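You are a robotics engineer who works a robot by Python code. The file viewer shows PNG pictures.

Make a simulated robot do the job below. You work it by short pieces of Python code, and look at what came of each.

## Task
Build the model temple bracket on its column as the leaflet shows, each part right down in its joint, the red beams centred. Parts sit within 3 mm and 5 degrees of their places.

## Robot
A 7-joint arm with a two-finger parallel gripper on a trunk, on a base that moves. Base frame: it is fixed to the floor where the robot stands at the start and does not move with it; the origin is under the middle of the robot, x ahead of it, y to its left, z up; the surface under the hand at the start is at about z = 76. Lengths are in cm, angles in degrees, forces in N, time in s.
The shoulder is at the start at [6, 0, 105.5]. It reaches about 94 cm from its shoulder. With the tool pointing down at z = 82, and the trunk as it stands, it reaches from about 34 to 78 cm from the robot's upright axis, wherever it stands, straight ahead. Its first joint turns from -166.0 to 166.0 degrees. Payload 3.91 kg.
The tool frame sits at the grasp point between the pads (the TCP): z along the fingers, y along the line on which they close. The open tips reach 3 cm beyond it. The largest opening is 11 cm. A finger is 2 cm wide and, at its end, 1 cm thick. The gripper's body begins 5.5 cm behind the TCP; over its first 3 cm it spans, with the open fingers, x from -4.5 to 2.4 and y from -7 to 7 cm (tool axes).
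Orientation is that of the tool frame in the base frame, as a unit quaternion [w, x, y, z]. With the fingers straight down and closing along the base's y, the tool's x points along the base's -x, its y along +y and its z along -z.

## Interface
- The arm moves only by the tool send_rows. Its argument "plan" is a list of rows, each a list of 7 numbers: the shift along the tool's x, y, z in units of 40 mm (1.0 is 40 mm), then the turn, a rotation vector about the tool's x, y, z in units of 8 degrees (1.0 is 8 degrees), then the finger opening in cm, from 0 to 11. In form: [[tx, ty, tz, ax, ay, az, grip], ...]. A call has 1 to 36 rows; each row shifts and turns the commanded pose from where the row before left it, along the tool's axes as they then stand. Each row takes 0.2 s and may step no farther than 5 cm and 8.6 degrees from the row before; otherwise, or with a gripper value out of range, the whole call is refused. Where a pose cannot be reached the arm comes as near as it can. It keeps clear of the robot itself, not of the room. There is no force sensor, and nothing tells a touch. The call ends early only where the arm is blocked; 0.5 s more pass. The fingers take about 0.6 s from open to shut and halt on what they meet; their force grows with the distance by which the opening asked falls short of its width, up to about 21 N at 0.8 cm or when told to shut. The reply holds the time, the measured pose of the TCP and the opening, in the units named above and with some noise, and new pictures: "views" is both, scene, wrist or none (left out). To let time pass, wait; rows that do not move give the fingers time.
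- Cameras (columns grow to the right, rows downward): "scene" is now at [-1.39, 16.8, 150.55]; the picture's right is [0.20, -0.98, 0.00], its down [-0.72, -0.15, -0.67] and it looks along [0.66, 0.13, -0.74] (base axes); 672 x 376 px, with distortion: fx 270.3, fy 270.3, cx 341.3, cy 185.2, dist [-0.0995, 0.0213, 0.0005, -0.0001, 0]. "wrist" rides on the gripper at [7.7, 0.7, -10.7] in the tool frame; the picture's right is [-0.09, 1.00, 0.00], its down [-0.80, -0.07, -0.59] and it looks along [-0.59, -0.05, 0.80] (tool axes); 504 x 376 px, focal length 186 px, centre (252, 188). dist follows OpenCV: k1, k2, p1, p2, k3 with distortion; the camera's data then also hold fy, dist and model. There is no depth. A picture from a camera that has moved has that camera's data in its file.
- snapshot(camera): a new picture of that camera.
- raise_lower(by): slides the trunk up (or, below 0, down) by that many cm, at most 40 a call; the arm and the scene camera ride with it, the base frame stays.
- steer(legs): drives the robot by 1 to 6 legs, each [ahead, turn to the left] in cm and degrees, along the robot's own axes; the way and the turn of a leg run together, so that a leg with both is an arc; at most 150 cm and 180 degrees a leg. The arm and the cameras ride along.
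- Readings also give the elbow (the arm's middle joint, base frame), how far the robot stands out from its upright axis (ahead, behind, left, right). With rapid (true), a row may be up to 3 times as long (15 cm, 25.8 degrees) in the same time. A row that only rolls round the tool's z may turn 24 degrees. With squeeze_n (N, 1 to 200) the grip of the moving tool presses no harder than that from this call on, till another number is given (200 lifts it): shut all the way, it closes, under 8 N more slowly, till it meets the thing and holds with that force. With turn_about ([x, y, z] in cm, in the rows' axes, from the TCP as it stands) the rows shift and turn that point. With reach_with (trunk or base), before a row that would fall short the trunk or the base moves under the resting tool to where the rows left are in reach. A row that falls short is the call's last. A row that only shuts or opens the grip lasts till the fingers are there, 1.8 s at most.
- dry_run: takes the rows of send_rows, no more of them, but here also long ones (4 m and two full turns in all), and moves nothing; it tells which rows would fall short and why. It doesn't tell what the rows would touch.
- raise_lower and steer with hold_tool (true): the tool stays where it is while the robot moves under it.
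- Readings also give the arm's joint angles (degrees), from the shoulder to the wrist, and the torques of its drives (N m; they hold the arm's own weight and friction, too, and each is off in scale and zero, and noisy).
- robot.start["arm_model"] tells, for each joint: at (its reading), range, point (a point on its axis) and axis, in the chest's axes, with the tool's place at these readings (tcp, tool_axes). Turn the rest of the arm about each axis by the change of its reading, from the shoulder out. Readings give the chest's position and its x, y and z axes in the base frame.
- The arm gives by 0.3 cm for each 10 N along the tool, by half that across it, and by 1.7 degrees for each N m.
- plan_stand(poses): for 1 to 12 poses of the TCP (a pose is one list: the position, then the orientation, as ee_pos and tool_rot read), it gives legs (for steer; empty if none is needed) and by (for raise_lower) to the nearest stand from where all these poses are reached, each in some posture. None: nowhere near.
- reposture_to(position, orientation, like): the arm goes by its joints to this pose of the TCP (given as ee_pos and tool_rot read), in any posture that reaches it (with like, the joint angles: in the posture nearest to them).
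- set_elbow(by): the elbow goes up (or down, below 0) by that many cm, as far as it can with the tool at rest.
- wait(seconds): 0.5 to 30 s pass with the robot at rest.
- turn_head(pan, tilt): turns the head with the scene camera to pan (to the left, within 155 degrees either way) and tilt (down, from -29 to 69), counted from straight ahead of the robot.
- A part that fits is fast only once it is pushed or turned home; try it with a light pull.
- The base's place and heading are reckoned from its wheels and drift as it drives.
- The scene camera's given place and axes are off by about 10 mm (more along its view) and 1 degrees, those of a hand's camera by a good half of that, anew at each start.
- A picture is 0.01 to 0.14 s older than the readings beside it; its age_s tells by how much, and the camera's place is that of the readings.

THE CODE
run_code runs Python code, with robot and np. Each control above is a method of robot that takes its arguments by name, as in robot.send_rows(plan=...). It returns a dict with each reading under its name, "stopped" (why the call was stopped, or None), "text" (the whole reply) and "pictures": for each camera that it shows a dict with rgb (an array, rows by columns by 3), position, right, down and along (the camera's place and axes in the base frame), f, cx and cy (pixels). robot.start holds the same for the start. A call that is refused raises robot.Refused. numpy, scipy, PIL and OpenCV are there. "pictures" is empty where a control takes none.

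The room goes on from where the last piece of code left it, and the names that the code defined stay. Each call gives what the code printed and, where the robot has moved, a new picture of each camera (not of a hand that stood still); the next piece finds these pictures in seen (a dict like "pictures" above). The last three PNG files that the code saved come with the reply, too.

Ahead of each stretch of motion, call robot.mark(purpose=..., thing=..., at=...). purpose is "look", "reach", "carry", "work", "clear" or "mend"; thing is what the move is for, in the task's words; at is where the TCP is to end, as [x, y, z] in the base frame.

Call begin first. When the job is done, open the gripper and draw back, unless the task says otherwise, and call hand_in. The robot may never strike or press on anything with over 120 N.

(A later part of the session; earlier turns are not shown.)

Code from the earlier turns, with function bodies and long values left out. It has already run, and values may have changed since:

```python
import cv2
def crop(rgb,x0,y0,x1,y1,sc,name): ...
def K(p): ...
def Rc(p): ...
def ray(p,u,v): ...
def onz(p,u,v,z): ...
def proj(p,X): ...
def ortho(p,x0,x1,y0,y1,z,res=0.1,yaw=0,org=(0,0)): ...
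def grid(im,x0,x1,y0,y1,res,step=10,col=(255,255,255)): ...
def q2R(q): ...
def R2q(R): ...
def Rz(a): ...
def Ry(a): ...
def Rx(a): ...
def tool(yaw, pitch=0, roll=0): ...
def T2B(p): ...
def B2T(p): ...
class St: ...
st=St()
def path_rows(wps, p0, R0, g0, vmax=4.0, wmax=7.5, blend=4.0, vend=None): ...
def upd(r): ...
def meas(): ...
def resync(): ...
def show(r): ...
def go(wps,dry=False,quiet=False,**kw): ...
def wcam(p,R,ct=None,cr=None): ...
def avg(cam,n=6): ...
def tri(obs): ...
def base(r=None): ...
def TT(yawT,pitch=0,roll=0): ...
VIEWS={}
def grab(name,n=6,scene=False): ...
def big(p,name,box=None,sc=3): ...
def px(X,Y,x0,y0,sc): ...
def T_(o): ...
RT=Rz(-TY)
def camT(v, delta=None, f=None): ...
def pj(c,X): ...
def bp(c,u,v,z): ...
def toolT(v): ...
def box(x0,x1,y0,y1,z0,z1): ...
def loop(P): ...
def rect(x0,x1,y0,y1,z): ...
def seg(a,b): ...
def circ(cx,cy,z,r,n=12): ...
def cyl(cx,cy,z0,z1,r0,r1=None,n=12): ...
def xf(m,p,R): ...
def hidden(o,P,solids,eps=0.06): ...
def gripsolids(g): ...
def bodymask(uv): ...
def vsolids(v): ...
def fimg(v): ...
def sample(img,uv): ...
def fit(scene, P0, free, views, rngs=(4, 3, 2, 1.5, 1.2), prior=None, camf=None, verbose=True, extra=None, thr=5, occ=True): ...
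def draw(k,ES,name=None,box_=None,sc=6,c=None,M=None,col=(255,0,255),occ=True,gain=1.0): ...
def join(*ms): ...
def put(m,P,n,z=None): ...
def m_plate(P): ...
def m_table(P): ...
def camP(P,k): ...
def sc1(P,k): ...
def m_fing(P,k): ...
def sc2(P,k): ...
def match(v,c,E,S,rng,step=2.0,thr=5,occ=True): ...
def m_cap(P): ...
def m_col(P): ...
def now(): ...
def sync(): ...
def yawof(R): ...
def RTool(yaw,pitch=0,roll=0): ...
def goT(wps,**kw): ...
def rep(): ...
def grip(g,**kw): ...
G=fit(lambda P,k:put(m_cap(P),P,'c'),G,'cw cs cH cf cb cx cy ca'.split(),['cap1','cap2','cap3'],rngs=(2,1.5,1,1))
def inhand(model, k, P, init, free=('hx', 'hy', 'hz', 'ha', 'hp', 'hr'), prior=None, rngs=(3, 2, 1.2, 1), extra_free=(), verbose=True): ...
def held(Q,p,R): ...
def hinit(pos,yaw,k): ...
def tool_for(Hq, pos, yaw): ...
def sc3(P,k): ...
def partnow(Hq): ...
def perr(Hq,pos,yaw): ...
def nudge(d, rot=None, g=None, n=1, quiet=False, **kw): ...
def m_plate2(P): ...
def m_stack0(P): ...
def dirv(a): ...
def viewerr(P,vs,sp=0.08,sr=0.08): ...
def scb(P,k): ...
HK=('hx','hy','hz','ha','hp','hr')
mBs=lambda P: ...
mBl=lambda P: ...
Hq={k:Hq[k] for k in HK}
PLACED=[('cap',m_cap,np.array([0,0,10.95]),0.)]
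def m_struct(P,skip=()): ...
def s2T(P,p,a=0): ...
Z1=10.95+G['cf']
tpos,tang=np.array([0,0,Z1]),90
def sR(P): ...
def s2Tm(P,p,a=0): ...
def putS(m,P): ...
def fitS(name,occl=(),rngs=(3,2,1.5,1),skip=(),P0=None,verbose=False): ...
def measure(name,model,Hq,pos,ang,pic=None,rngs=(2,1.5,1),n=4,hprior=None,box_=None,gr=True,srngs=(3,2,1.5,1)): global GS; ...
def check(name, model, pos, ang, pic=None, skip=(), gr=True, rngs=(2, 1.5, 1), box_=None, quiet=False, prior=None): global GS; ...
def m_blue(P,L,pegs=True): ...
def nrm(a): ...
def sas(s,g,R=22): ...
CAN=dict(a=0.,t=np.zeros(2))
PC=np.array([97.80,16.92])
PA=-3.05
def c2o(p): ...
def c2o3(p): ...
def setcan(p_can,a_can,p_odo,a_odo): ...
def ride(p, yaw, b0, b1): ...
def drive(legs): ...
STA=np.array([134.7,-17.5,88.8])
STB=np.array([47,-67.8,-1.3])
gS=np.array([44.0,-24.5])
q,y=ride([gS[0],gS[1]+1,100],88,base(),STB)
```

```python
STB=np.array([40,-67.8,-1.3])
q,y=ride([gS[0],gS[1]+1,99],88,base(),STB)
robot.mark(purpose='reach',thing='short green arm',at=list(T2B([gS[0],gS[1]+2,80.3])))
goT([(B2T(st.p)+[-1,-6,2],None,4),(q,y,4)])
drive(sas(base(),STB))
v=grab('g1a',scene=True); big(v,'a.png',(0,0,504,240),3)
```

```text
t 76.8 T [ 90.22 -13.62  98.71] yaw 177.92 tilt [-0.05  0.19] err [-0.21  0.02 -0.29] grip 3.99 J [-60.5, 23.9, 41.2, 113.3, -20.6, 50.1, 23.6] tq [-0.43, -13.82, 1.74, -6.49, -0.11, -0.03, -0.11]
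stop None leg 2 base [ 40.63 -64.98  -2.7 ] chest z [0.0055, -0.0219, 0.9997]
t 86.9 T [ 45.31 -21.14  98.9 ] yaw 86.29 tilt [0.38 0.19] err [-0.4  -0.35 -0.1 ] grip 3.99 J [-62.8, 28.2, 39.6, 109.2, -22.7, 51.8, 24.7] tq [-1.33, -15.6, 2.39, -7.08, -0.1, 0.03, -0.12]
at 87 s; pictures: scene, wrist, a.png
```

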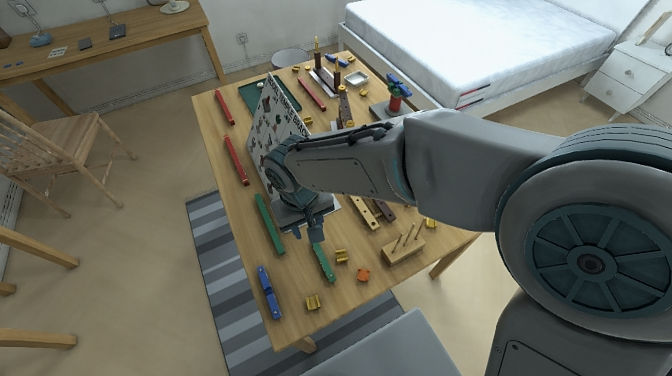

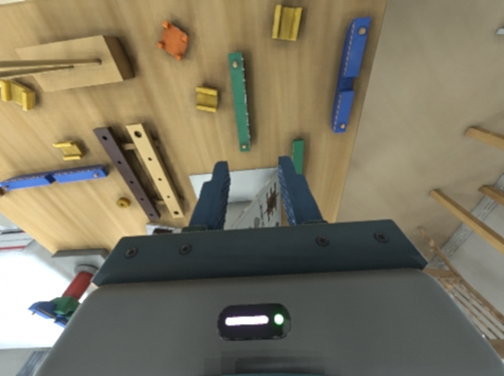

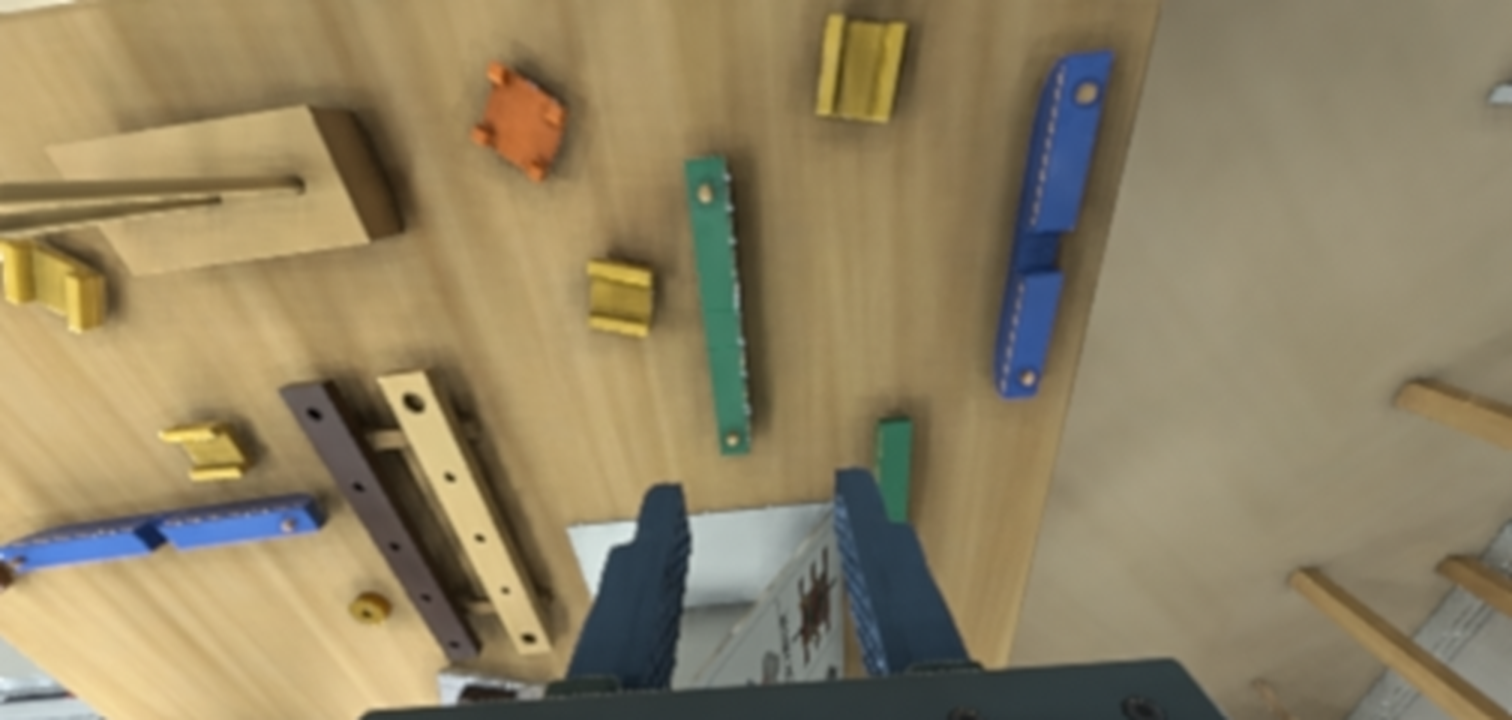

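```python
def m_green(P,L,pegs=True,notches=(0,)):
    l=P[L]/2;w=P['aw']/2;h=P['ah'];pp=l-P['pe']
    E=rect(-l,l,-w,w,h)
    if pegs:
        for s in(1,-1): E+=circ(s*pp,0,h+P['pz'],P['pr'],6)
    S=[np.array([[s*x,y,z] for s in(1,-1) for y in(-w,w) for x,z in((l-2.6,0),(l-.6,.7),(l,1.5),(l,h))])]
    return E,S
mGs=lambda P:m_green(P,'Lg'); mGl=lambda P:m_green(P,'Lgl',False)
G.update(Lg=14.6,Lgl=22)
def two(k,a,b,z):
    c=camT(VIEWS[k]); A=bp(c,*a,z);B=bp(c,*b,z); d=B-A; print('len',np.linalg.norm(d).round(2)); return (A+B)[0]/2,(A+B)[1]/2,np.degrees(np.arctan2(d[1],d[0]))
def loose(model,ks,xya,pic=None,extra=(),rngs=(3,2,1.2,1),zfree=True,P0=None,box_=None,prior=None,occl=()):
    ks=[ks] if isinstance(ks,str) else ks
    Q=dict(P0 or G,ox=xya[0],oy=xya[1],oa=xya[2],oz=G['zt'])
    def s(P,k): a=put(model(P),P,'o',P['oz']); return a[0],a[1]+list(occl)
    Q=fit(s,Q,['ox','oy','oa']+(['oz'] if zfree else [])+list(extra),ks,rngs=rngs,prior={'oz':.15,**(prior or {})})
    if pic: draw(ks[-1],s(Q,ks[-1]),pic,box_,6)
    return Q
xya=two('g1a',px(705,192,0,0,3),px(732,439,0,0,3),78.5)
Q=loose(mGs,'g1a',xya,'a.png',extra=['Lg'])
ya=Q['oa']
gp=np.array([Q['ox'],Q['oy'],G['zt']+1.65+2.95])+2.2*dirv(ya)
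p,R=sync()
goT([(gp+[0,0,5],ya,3.6)])
v=grab('g1b')
Q=loose(mGs,'g1b',(Q['ox'],Q['oy'],Q['oa']),'b.png',box_=(150,0,380,235))
```

```text
len 12.19
ox=47.095(0.02) oy=-21.836(0.05) oa=85.745(0.19) oz=75.814(0.15) Lg=14.533(0.09)
   {'g1a': (111, 0.34)}
t 89.3 T [ 47.08 -19.46  85.29] yaw 85.87 tilt [ 0.13 -0.23] err [-0.17  0.18 -0.01] grip 3.61 J [-69.1, 43.2, 29.1, 109.7, -33.3, 37.5, 30.8] tq [-1.02, -18.67, 2.48, -5.45, -0.16, 0.11, -0.09]
ox=47.018(0.01) oy=-21.698(0.01) oa=85.810(0.08) oz=75.525(0.06)
   {'g1b': (163, 0.19)}
at 89 s; pictures: scene, wrist, a.png, b.png
```

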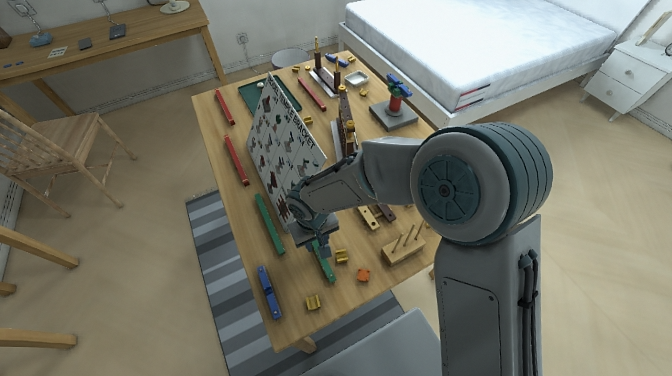

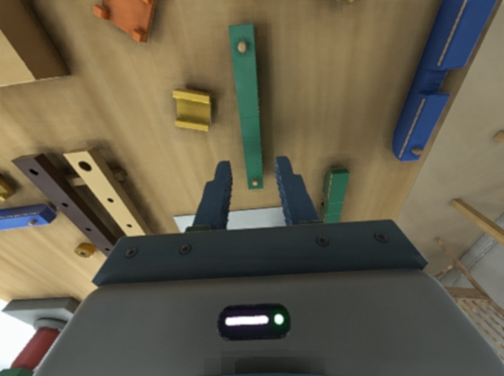

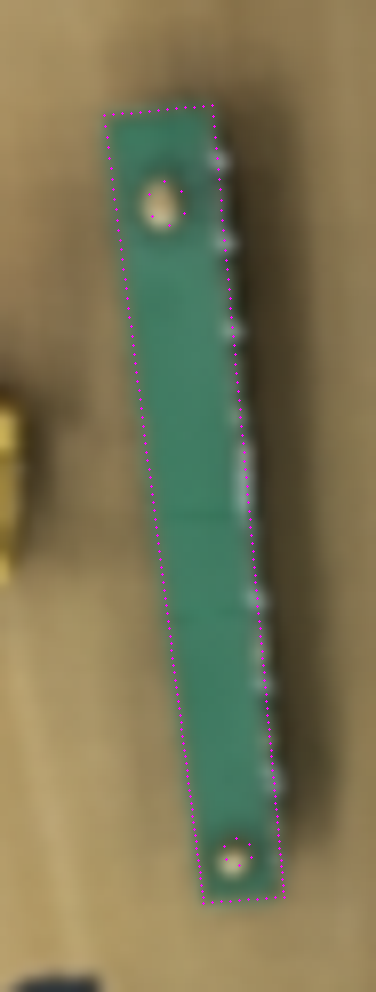

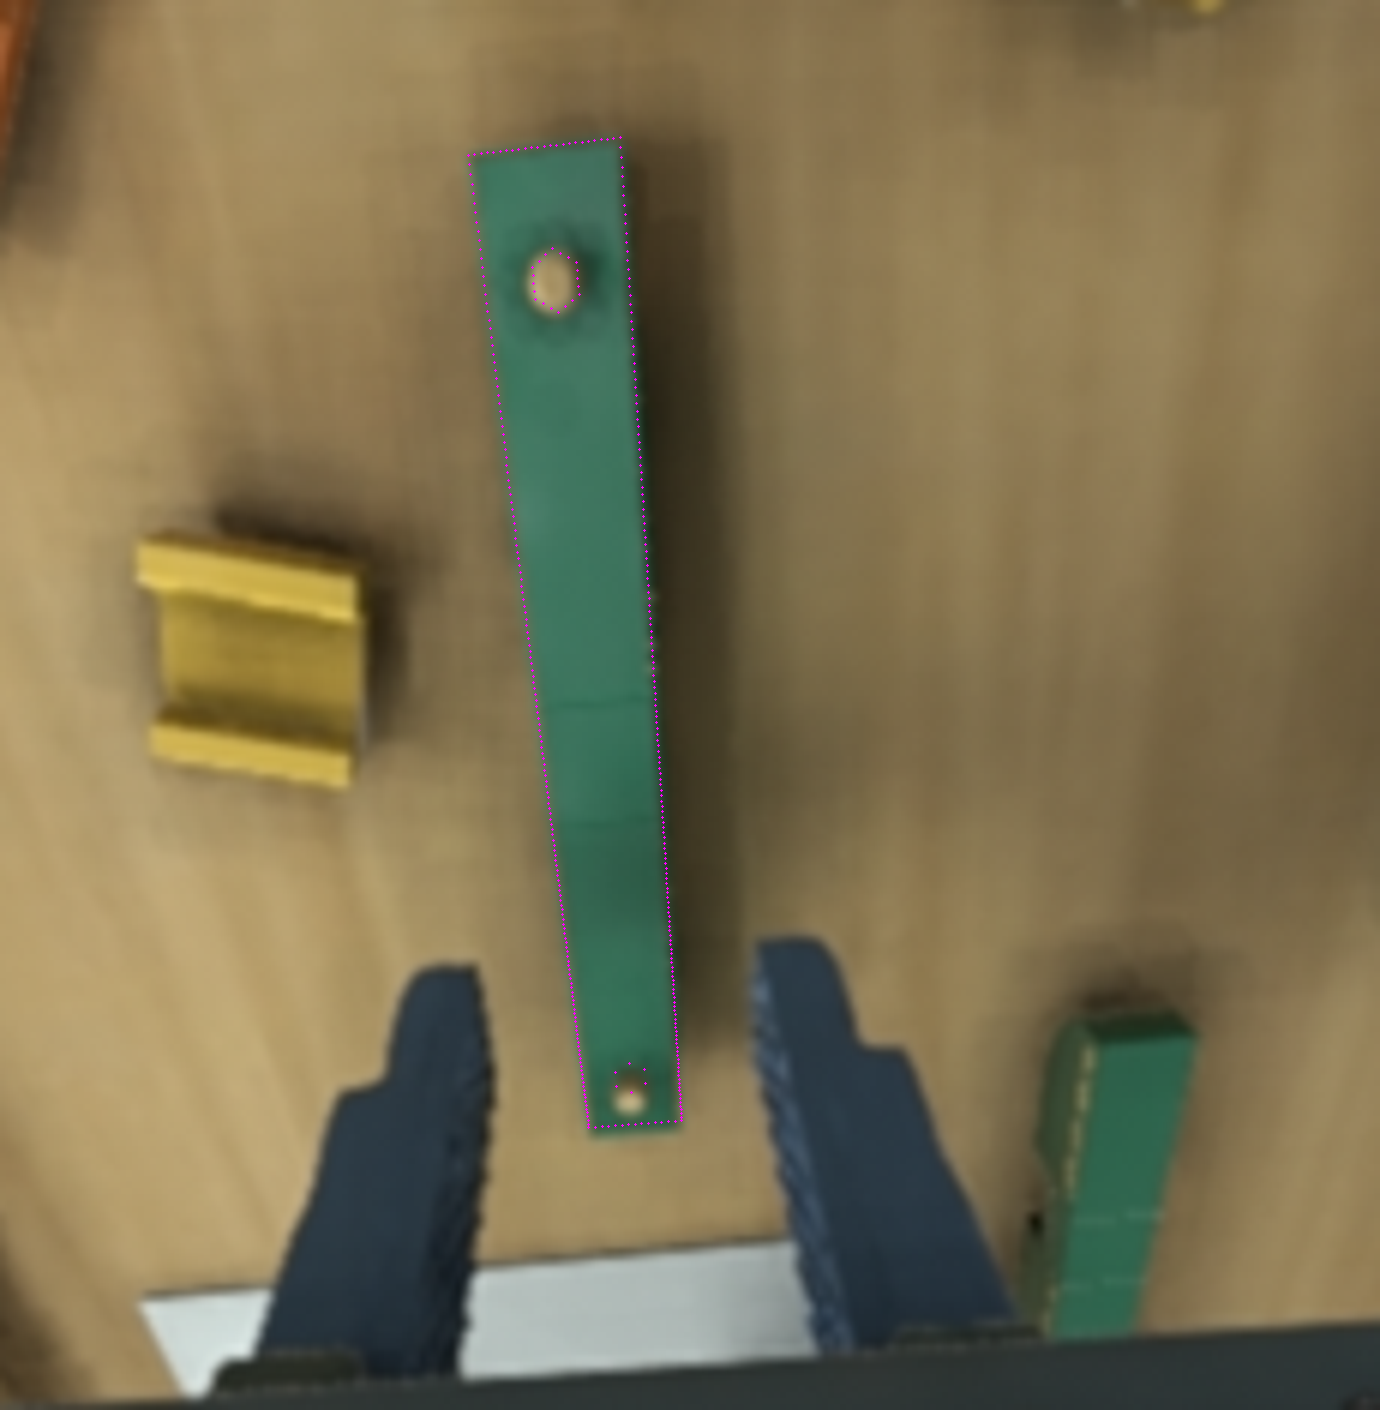

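```python
def m_green(P,L,pegs=True,notches=(0,)):
    l=P[L]/2;w=P['aw']/2;h=P['ah'];pp=l-P['pe']
    E=rect(-l,l,-w,w,h)
    if pegs:
        for s in(1,-1): E+=circ(s*pp,0,h+P['pz'],P['pr'],6)
    S=[np.array([[s*x,y,z] for s in(1,-1) for y in(-w,w) for x,z in((l-2.6,0),(l-.6,.7),(l,1.5),(l,h))])]
    return E,S
Q=loose(lambda P:m_green(P,'Lg',False),'g1b',(Q['ox'],Q['oy'],Q['oa']))
ya=Q['oa']
gp=np.array([Q['ox'],Q['oy'],75.65+1.65+2.95])+2.2*dirv(ya)
p,R=sync()
goT([(gp,ya,3.0)],vmax=2.5)
grip(0)
v=grab('g1c')
Hq,scn=inhand(lambda P:m_green(P,'Lg',False),'g1c',G,hinit([Q['ox'],Q['oy'],75.65],0,'g1c'),prior=dict(hx=.5,hy=.2,hz=.1,ha=2,hp=.3,hr=.3))
ES=scn(Hq,'g1c'); p,R=toolT(v)
seam=xf((seg([-.95,-.9,G['ah']],[-.95,.9,G['ah']])+seg([.95,-.9,G['ah']],[.95,.9,G['ah']])+circ(6,0,G['ah']+.55,.3)+circ(-6,0,G['ah']+.55,.3),[]),*held(Hq,p,R))
draw('g1c',join(ES,seam),'a.png',(180,0,330,235),6,gain=1.4);
Hq={k:Hq[k] for k in HK}
```

```text
ox=47.020(0.01) oy=-21.705(0.01) oa=85.797(0.08) oz=75.470(0.09)
   {'g1b': (151, 0.15)}
t 90.8 T [ 47.28 -19.51  79.93] yaw 85.72 tilt [-0.3   0.04] err [ 0.09  0.   -0.32] grip 3.05 J [-71.7, 48.9, 24.9, 109.2, -36.7, 31.4, 33.2] tq [-0.99, -19.8, 2.13, -4.0, -0.24, 0.0, 0.04]
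t 91.4 T [ 47.28 -19.52  79.95] yaw 85.69 tilt [-0.33  0.08] err [ 0.1 -0.  -0.3] grip 1.67 J [-71.7, 48.9, 25.0, 109.3, -36.7, 31.4, 33.2] tq [-1.12, -19.04, 2.08, -4.79, -0.2, 0.06, -0.01]
hx=-2.286(0.01) hy=0.013(0.01) hz=-4.503(0.04) ha=-0.252(0.08) hp=-0.031(0.25) hr=0.009(0.30)
   {'g1c': (114, 0.11)}
at 91 s; pictures: scene, wrist, a.png
```

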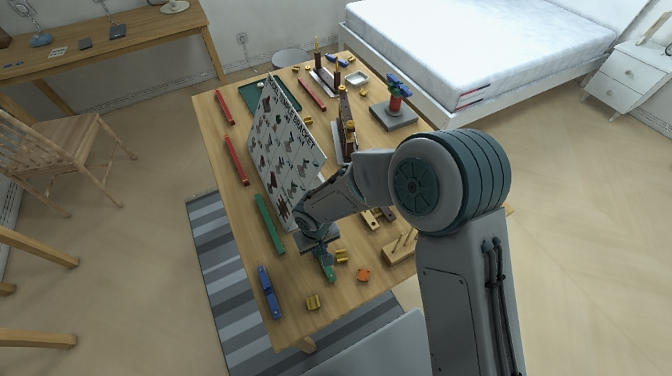

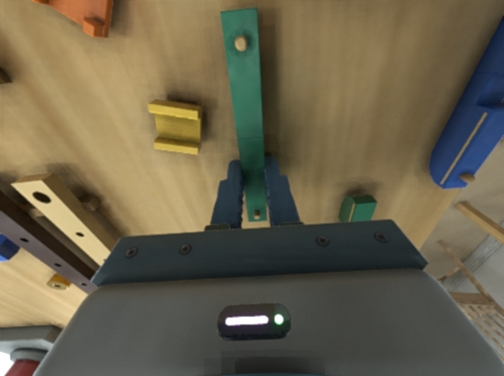

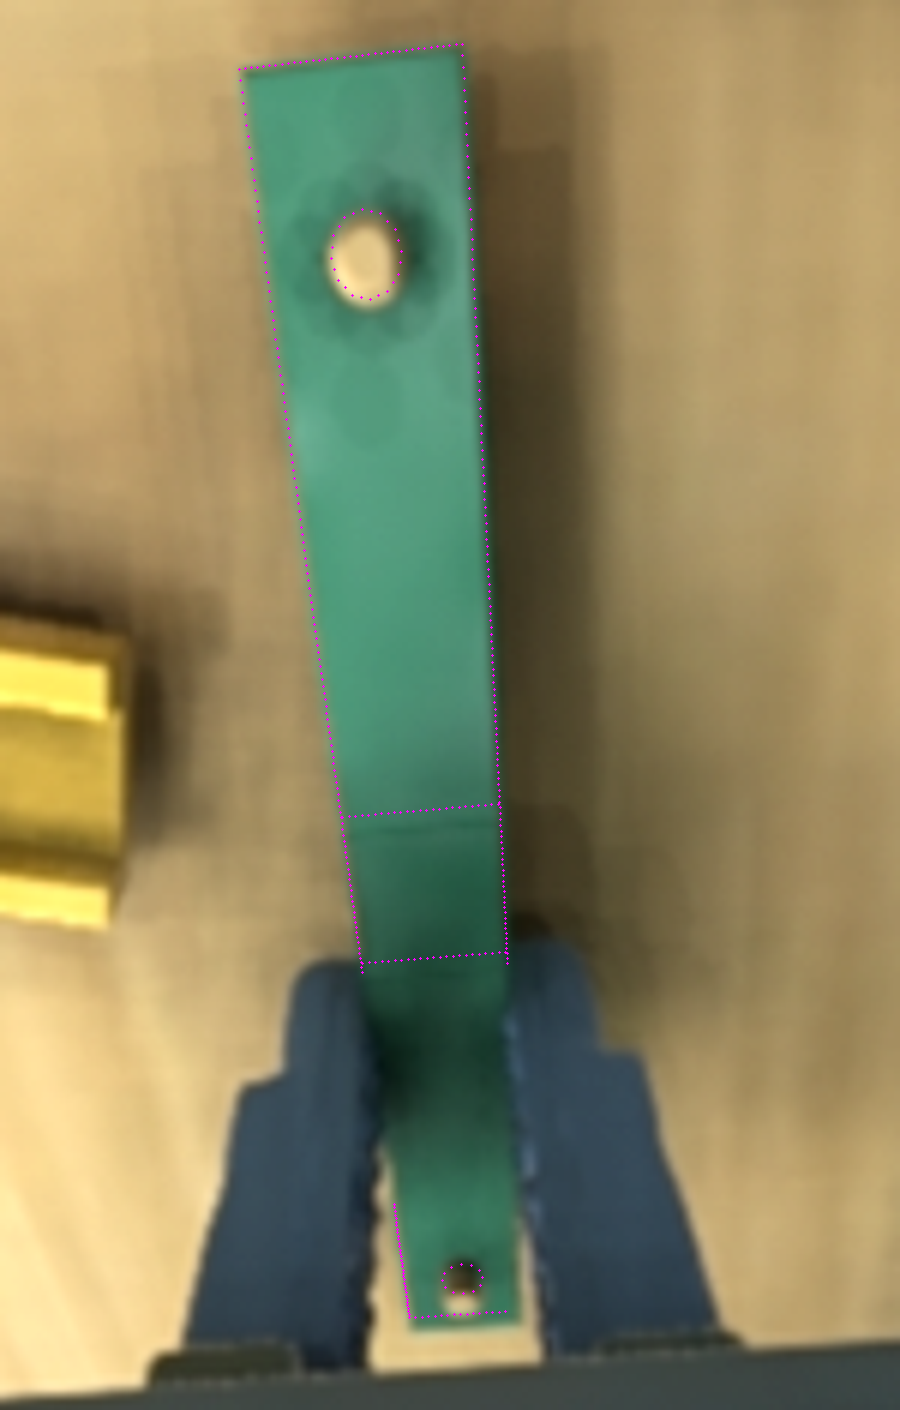

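```python
mGs=lambda P:m_green(P,'Lg',False)
Hq,scn=inhand(mGs,'g1c',G,dict(Hq,hz=-4.22,hx=-2.25),prior=dict(hx=.5,hy=.2,hz=.3,ha=2,hp=.3,hr=.3),extra_free=['aw'],rngs=(2,1.2,1))
ES=scn(Hq,'g1c'); p,R=toolT(v)
seam=xf((seg([-.95,-.9,G['ah']],[-.95,.9,G['ah']])+seg([.95,-.9,G['ah']],[.95,.9,G['ah']])+circ(6,0,G['ah']+.55,.3)+circ(-6,0,G['ah']+.55,.3),[]),*held(Hq,p,R))
draw('g1c',join(ES,seam),'a.png',(180,0,330,235),6,gain=1.4);
Hb,_=inhand(mBs,'b1c',G,dict(hx=-2.06,hy=0,hz=-4.2,ha=0,hp=0,hr=0),prior=dict(hx=.5,hy=.2,hz=.3,ha=2,hp=.3,hr=.3),extra_free=['aw'],rngs=(2,1.2,1))
```

```text
hx=-2.249(0.01) hy=0.020(0.01) hz=-4.230(0.04) ha=-0.279(0.08) hp=-0.030(0.29) hr=0.009(0.30) aw=1.790(0.01)
   {'g1c': (117, 0.1)}
hx=-2.080(0.01) hy=-0.007(0.01) hz=-4.259(0.03) ha=-0.195(0.10) hp=-0.017(0.26) hr=0.001(0.30) aw=1.850(0.01)
   {'b1c': (190, 0.11)}
at 91 s; pictures: a.png
```

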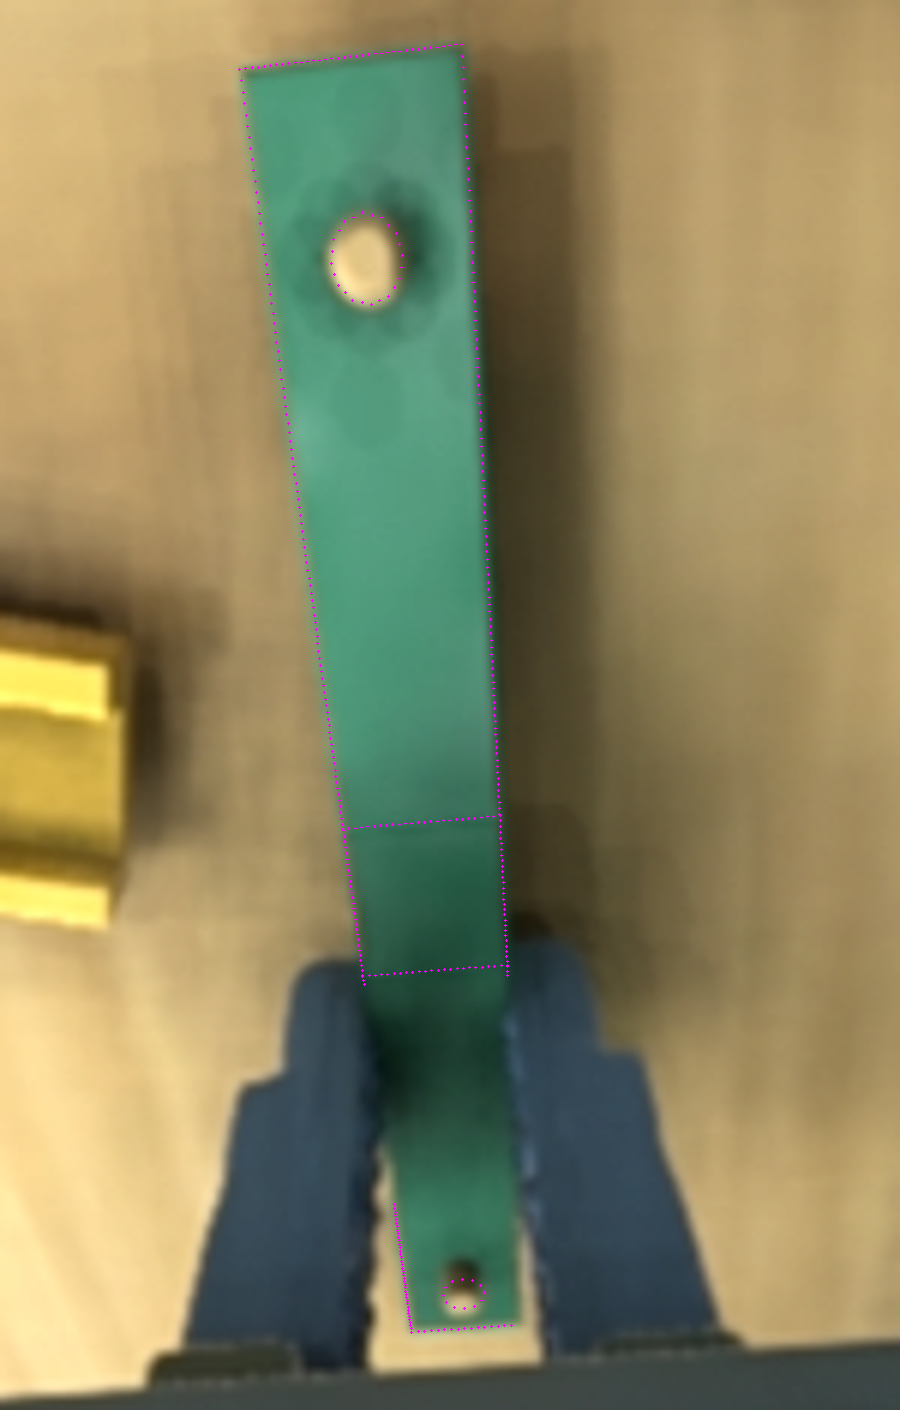

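```python
Hq={k:Hq[k] for k in HK}; G['awg']=1.79
def m_green(P,L,pegs=False):
    l=P[L]/2;w=P['awg']/2;h=P['ah'];pp=l-P['pe']
    E=rect(-l,l,-w,w,h)
    if pegs:
        for s in(1,-1): E+=circ(s*pp,0,h+P['pz'],P['pr'],6)
    S=[np.array([[s*x,y,z] for s in(1,-1) for y in(-w,w) for x,z in((l-2.6,0),(l-.6,.7),(l,1.5),(l,h))])]
    return E,S
xya=two('g1a',px(288,525,0,0,3),px(18,560,0,0,3),78.6); print(xya)
Q=loose(lambda P:m_blue(P,'Ll',False),'g1a',xya,'a.png')
setcan([83.77,-15.32],0.75,[Q['ox'],Q['oy']],Q['oa'])
print('base in canonical',Rz(-CAN['a'])[:2,:2]@(base()[:2]-CAN['t']),base()[2]-CAN['a'], sas(base(),c2o(STA)))
```

```text
len 19.89
(np.float64(87.24378342893878), np.float64(-14.374363800822863), np.float64(-0.695917914765376))
ox=87.494(0.18) oy=-14.296(0.07) oa=-0.453(0.16) oz=75.642(0.13)
   {'g1a': (98, 0.27)}
CAN -1.2 [4.06 2.78]
base in canonical [ 37.96859448 -66.97165758] -1.4968216436249686 [[73.56115078229814, 0.0], [34.67149051888134, 90.29682164362498], [29.867975488511366, 0.0]]
at 91 s; pictures: a.png
```

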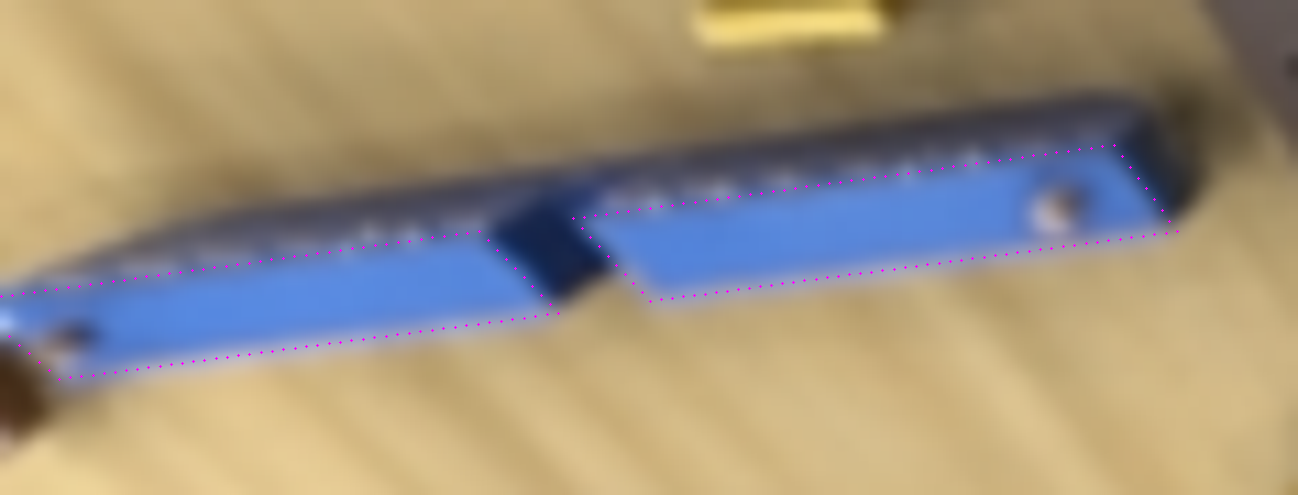

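```python
G0=dict(G)
def hover_can(Hq,pos,ang,dz):
    P=dict(G,px=PC[0],py=PC[1],pa=PA); return tool_for(Hq,*s2T(P,np.array(pos)+[0,0,dz],ang))
tpos,tang=np.array([0,0,Z1]),180
tp,tR=hover_can(Hq,tpos,tang,7.5)
q,y=ride(tp,yawof(tR),base(),STA); print(tp,q,y)
robot.mark(purpose='carry',thing='short green arm',at=list(T2B(c2o3(tp-[0,0,7.5]))))
p=B2T(st.p)
goT([(p+[0,0,14],None,None),([p[0]+8,p[1]-2,tp[2]],None,None),(q,y,None)],blend=5)
drive(sas(base(),c2o(STA)))
v=grab('g1d'); big(v,'a.png',(0,0,504,240),3)
```

```text
[ 95.55237093  17.0485057  100.99507787] [ 76.17949746 -26.74481673 100.99507787] 85.72888055096553
t 94.6 T [ 76.51 -27.   100.57] yaw 85.73 tilt [0.26 0.01] err [ 0.33 -0.26 -0.43] grip 1.67 J [-30.2, 31.0, 35.3, 99.7, -21.6, 57.3, -14.5] tq [-1.65, -17.01, 2.24, -7.53, -0.21, 0.08, -0.01]
stop None leg 2 base [139.16 -19.18  84.5 ] chest z [-0.0003, 0.0, 1.0]
t 104.0 T [102.52  18.87 100.42] yaw 173.20 tilt [-0.    0.12] err [-0.2   0.66 -0.57] grip 1.67 J [-26.6, 27.4, 36.5, 103.3, -19.5, 55.6, -17.3] tq [-0.68, -16.51, 1.76, -7.01, -0.22, 0.01, -0.06]
at 104 s; pictures: scene, wrist, a.png
```

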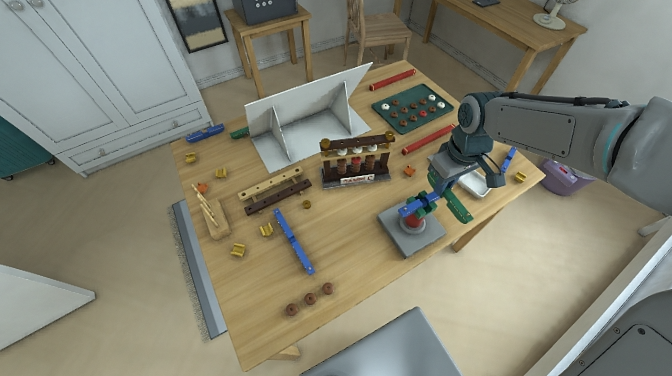

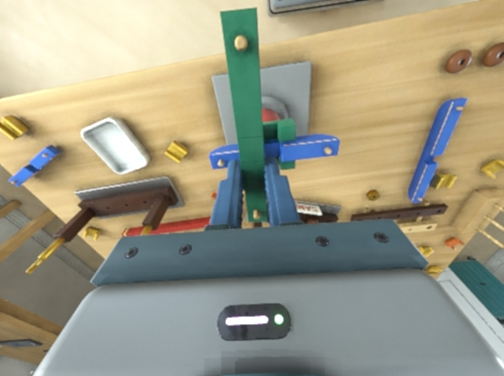

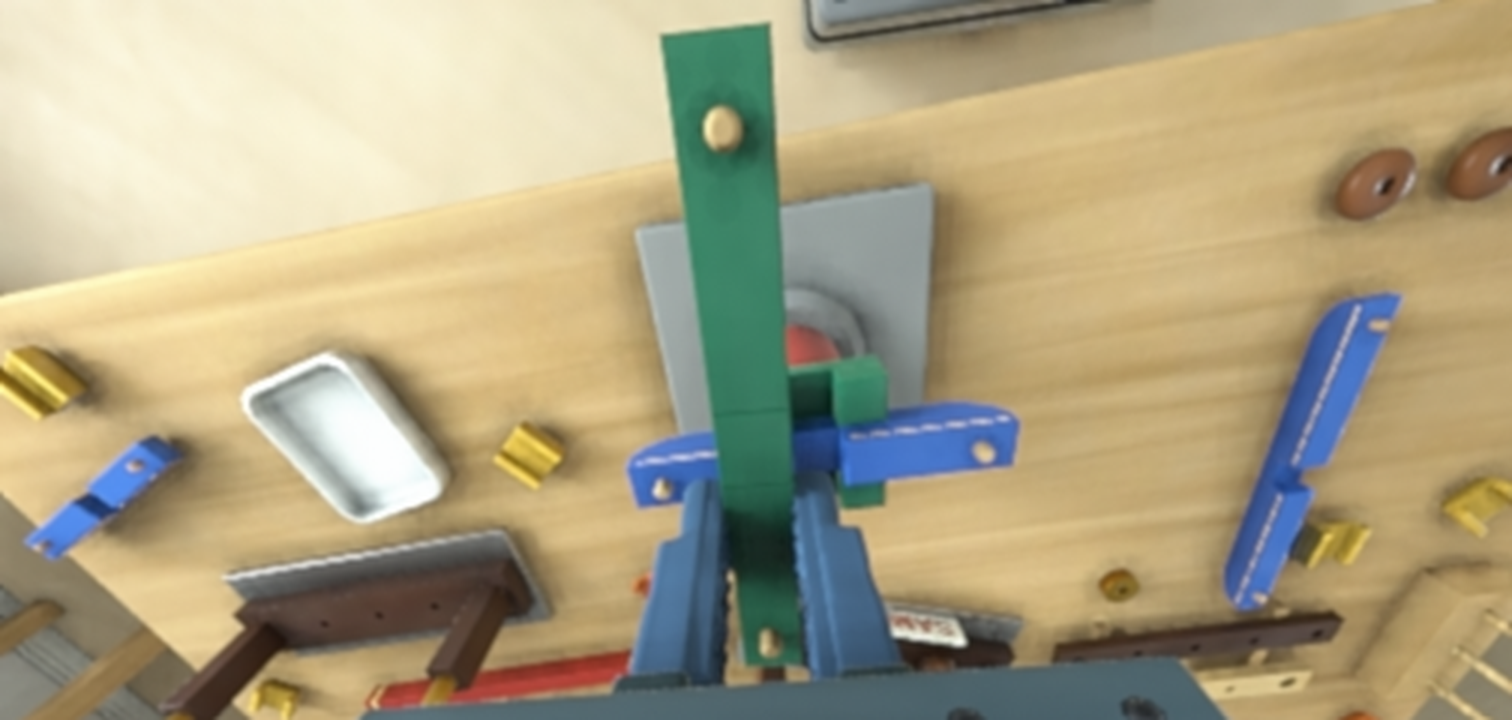

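```python
def coarse(k,model,xya,occl=(),span=6,aspan=5,step=0.3,astep=1.0,z=None):
    v=VIEWS[k]; c=camT(v); E,S=model; z=G['zt'] if z is None else z
    P=[];Tg=[]
    for e in E:
        L=np.linalg.norm(e[1]-e[0]); n=int(L/0.5)
        if n<1: continue
        for t in (np.arange(n)+.5)/n: P.append(e[0]+(e[1]-e[0])*t); Tg.append((e[1]-e[0])/L)
    P=np.array(P);Tg=np.array(Tg); R0=Rz(xya[2]); o=np.array([xya[0],xya[1],z])
    ok=~hidden(c['t'],P@R0.T+o,[s@R0.T+o for s in S]); P=P[ok];Tg=Tg[ok]
    im=cv2.GaussianBlur(fimg(v),(0,0),1.3); gx=cv2.Sobel(im,cv2.CV_32F,1,0)/8; gy=cv2.Sobel(im,cv2.CV_32F,0,1)/8
    H,W=im.shape[:2]; m=np.ones((H,W),np.uint8)
    for s in list(occl)+vsolids(v):
        u=pj(c,s); cv2.fillConvexPoly(m,cv2.convexHull(np.clip(u,-3000,3000).astype(np.int32)),0)
    m=cv2.erode(m,np.ones((5,5),np.uint8))
    if 'dist' not in v: m[222:]=0
    d=np.arange(-span,span+1e-6,step); D=np.array([[a,b,0] for a in d for b in d]); best=(-1,)
    for a in xya[2]+np.arange(-aspan,aspan+1e-6,astep):
        R=Rz(a); X=(P@R.T+o)[None]+D[:,None]; u=pj(c,X); t=pj(c,X+(Tg@R.T)[None]*0.01)-u; t/=np.linalg.norm(t,axis=-1,keepdims=True)+1e-9
        ui=np.clip(np.round(u[...,0]).astype(int),0,W-1); vi=np.clip(np.round(u[...,1]).astype(int),0,H-1)
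        ins=(u[...,0]>0)&(u[...,0]<W-1)&(u[...,1]>0)&(u[...,1]<H-1)
        gn=np.linalg.norm(gx[vi,ui]*-t[...,1:2]+gy[vi,ui]*t[...,0:1],axis=-1); gt=np.linalg.norm(gx[vi,ui]*t[...,0:1]+gy[vi,ui]*t[...,1:2],axis=-1)
        s=(np.clip(gn-gt,0,14)*m[vi,ui]*ins).mean(1); j=s.argmax()
        if s[j]>best[0]: best=(s[j],xya[0]+D[j,0],xya[1]+D[j,1],a)
    print('coarse',np.round(best,2)); return best[1:]
def reloc(k,model=None,Hq=None,pic=None):
    p,R=toolT(VIEWS[k]); occl=[] if model is None else xf(model(G),*held(Hq,p,R))[1]
    b=base(); guess=ride(np.r_[PC,0],PA,b,BEXP)
    x=coarse(k,m_struct(G),(guess[0][0],guess[0][1],guess[1]),occl)
    G.update(px=x[0],py=x[1],pa=x[2]); S=fitS(k,occl,verbose=True); G.update(px=S['px'],py=S['py'],pa=S['pa'])
    setcan(PC,PA,[S['px'],S['py']],S['pa']); print('base canonical',basec().round(2))
    if pic: draw(k,(putS(m_struct(S),S)[0],putS(m_struct(S),S)[1]+occl),pic,(110,0,400,235),5)
    return S
def basec(): b=base(); return np.r_[Rz(-CAN['a'])[:2,:2]@(b[:2]-CAN['t']),b[2]-CAN['a']]
BEXP=STA
S=reloc('g1d',mGs,Hq)
H2,e,r_=measure('g1d',mGs,Hq,tpos,tang,gr=False)
sync()
tp,tR=tool_for(Hq,*s2T(G,tpos+[0,0,G['ah']+0.7],tang))
goT([(tp+[0,0,1.5],tR,None),(tp,None,None)],vmax=2,blend=1)
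H2,e,r_=measure('g1e',mGs,Hq,tpos,tang,'a.png')
```

```text
coarse [  5.97 100.45  17.01  -4.35]
px=100.467(0.02) py=17.000(0.02) pa=-4.538(0.12) zt=75.747(0.04) sr=0.320(0.10) sp=-0.027(0.11)
   {'g1d': (255, 0.24)}
CAN -1.49 [2.26 2.63]
base canonical [137.42 -18.24  85.99]
 hand {'hx': -2.22, 'hy': 0.03, 'hz': -4.23, 'ha': -0.16, 'hp': -0.8, 'hr': 0.0} 117 | col [100.47, 17.0, -4.54, 75.75, 0.32, -0.03] 255 
 ERR [4.26 1.59 6.88] rot [-0.12  0.83 -2.42]
t 106.2 T [98.33 17.03 96.87] yaw 175.52 tilt [0.05 0.01] err [ 0.1  -0.16  0.2 ] grip 1.67 J [-33.3, 33.4, 34.9, 100.7, -23.2, 53.4, -12.9] tq [-0.13, -17.47, 2.82, -7.48, -0.1, 0.11, 0.01]
 hand {'hx': -2.22, 'hy': -0.01, 'hz': -4.18, 'ha': -0.58, 'hp': -0.6, 'hr': 0.07} 106 | col [100.34, 16.76, -4.68, 75.78, 0.4, -0.19] 404 
 ERR [0.2  0.11 3.35] rot [-0.41  0.75 -0.37]
at 106 s; pictures: scene, wrist, a.png
```

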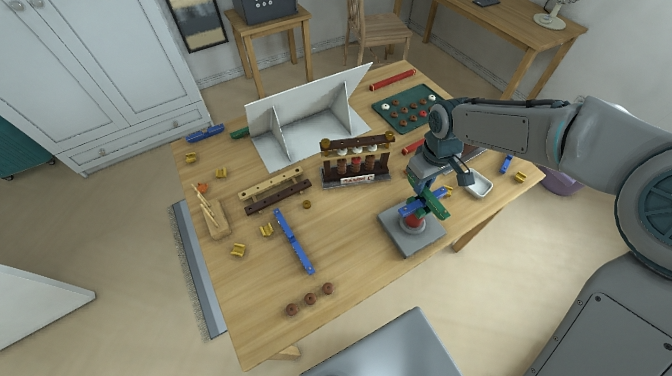

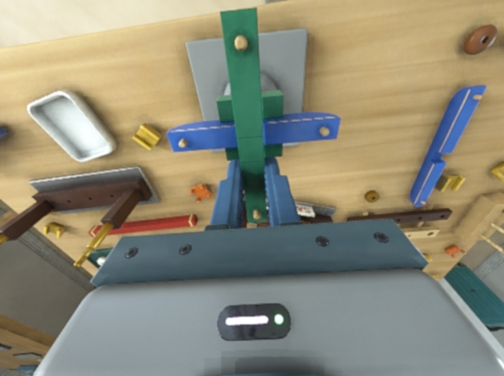

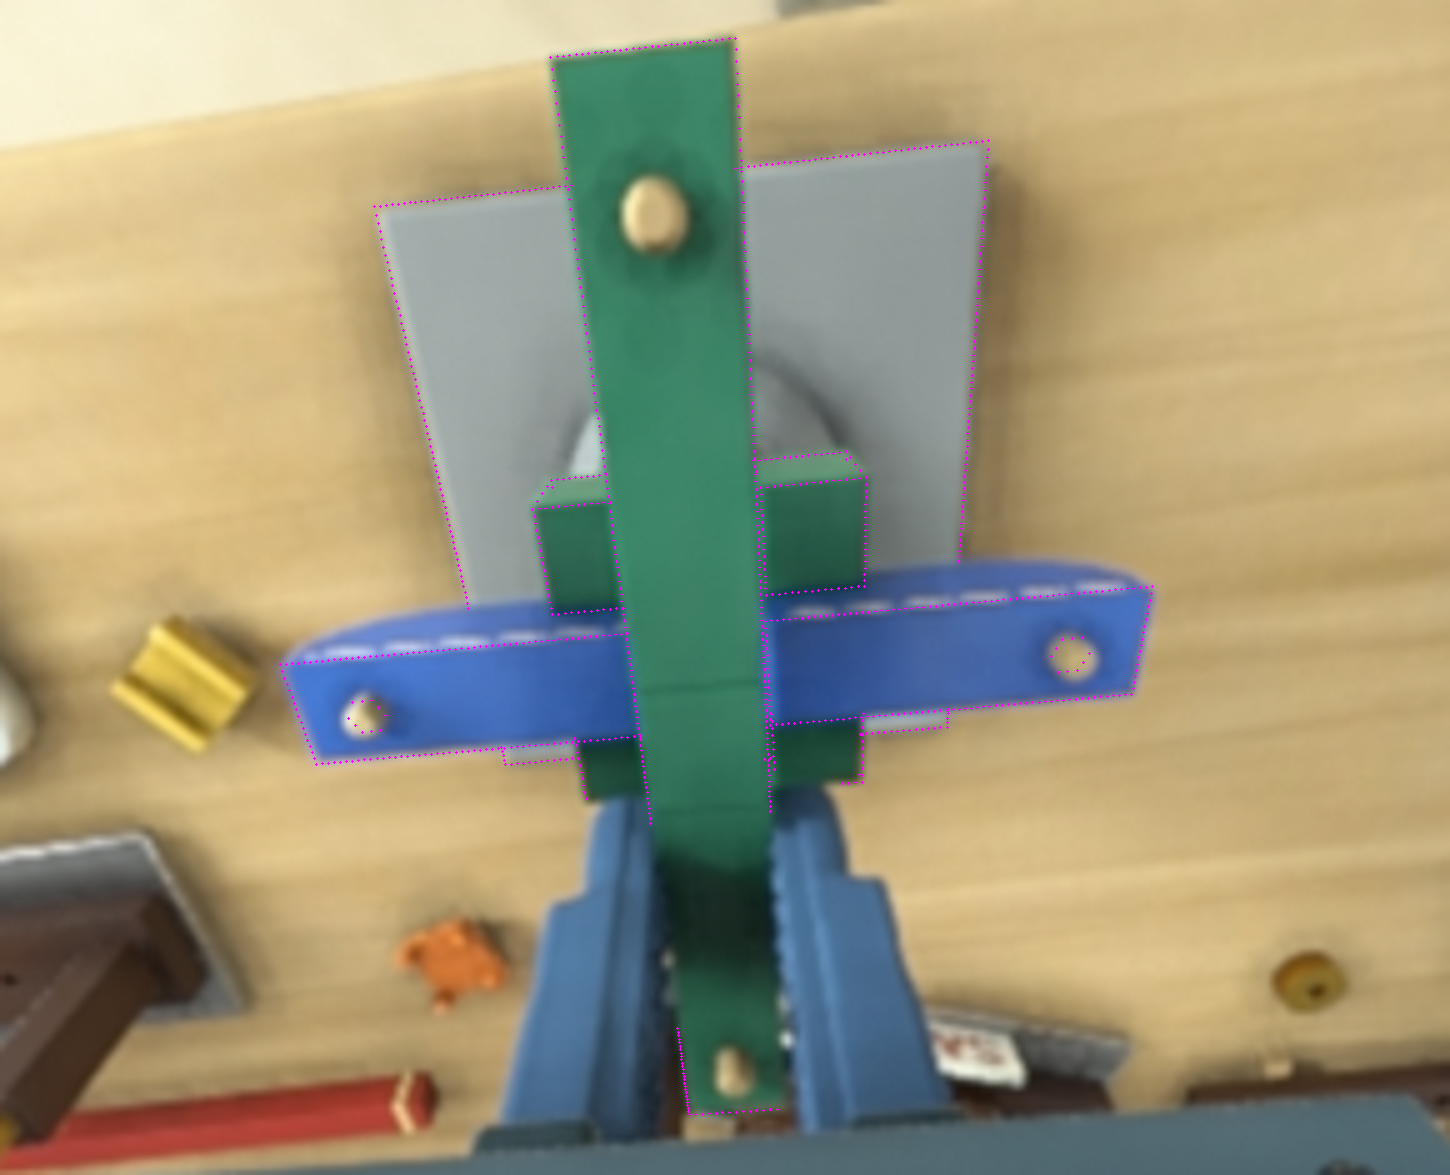

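```python
robot.mark(purpose='work',thing='short green arm',at=list(st.p-[0,0,3.3]))
HP=dict(hx=.1,hy=.015,hz=.05,ha=.1,hp=.5,hr=.2)
Hq.update(ha=-0.22,hy=0.02,hx=-2.23,hp=-0.3)
nudge([-0.18,-0.11,-0.7],rot=[0.2,-0.4,0.1],n=2)
H2,e,r_=measure('g1f',mGs,Hq,tpos,tang,hprior=HP)
```

```text
t 107.1 T [98.33 17.01 96.06] yaw 175.84 tilt [0.3  0.23] err [ 0.29 -0.07  0.09] grip 1.67 J [-33.9, 34.0, 34.5, 101.0, -23.9, 52.6, -12.3] tq [-0.45, -16.99, 2.54, -6.4, -0.12, -0.02, 0.01]
 hand {'hx': -2.22, 'hy': 0.01, 'hz': -4.19, 'ha': -0.34, 'hp': -0.64, 'hr': 0.06} 114 | col [100.43, 16.84, -4.68, 75.74, 0.4, -0.13] 421 
 ERR [0.13 0.   2.58] rot [-0.18  0.47  0.18]
at 107 s; pictures: scene, wrist
```

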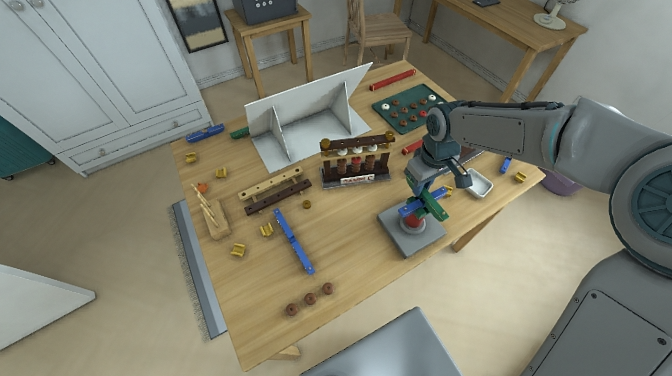

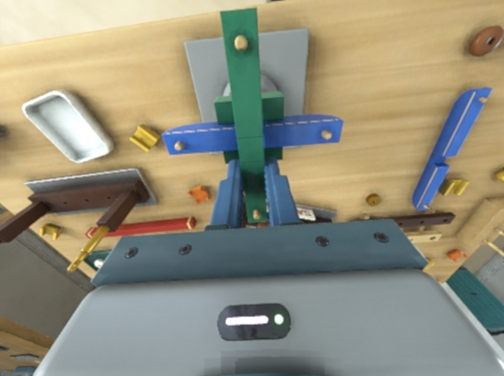

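```python
nudge([-0.12,0,-1.0],n=3)
H2,e,r_=measure('g1g',mGs,Hq,tpos,tang,hprior=HP)
if np.hypot(*e[:2])<0.12:
    nudge([-e[0]*.7,-e[1]*.7,-0.9],n=3)
    H2,e,r_=measure('g1h',mGs,Hq,tpos,tang,'a.png',hprior=HP)
```

```text
t 108.0 T [98.14 16.86 95.14] yaw 175.83 tilt [0.34 0.3 ] err [ 0.22 -0.22  0.17] grip 1.67 J [-34.5, 34.9, 34.0, 101.3, -24.5, 51.6, -11.8] tq [-0.6, -18.43, 2.51, -6.53, -0.25, -0.09, -0.04]
 hand {'hx': -2.22, 'hy': 0.02, 'hz': -4.18, 'ha': -0.3, 'hp': -0.68, 'hr': 0.03} 112 | col [100.44, 16.8, -4.77, 75.77, 0.52, -0.2] 442 
 ERR [-0.06 -0.1   1.65] rot [-0.2   0.53  0.31]
t 109.0 T [98.1  16.94 94.31] yaw 175.84 tilt [0.28 0.13] err [ 0.14 -0.21  0.23] grip 1.67 J [-34.8, 35.7, 33.5, 101.6, -25.1, 50.5, -11.4] tq [-0.38, -17.96, 2.73, -6.51, -0.12, 0.01, -0.05]
 hand {'hx': -2.22, 'hy': 0.02, 'hz': -4.19, 'ha': -0.29, 'hp': -0.66, 'hr': 0.03} 112 | col [100.4, 16.78, -4.39, 75.82, 0.31, 0.17] 473 
 ERR [-0.06 -0.01  0.74] rot [-0.16  0.21 -0.06]
at 109 s; pictures: scene, wrist, a.png
```

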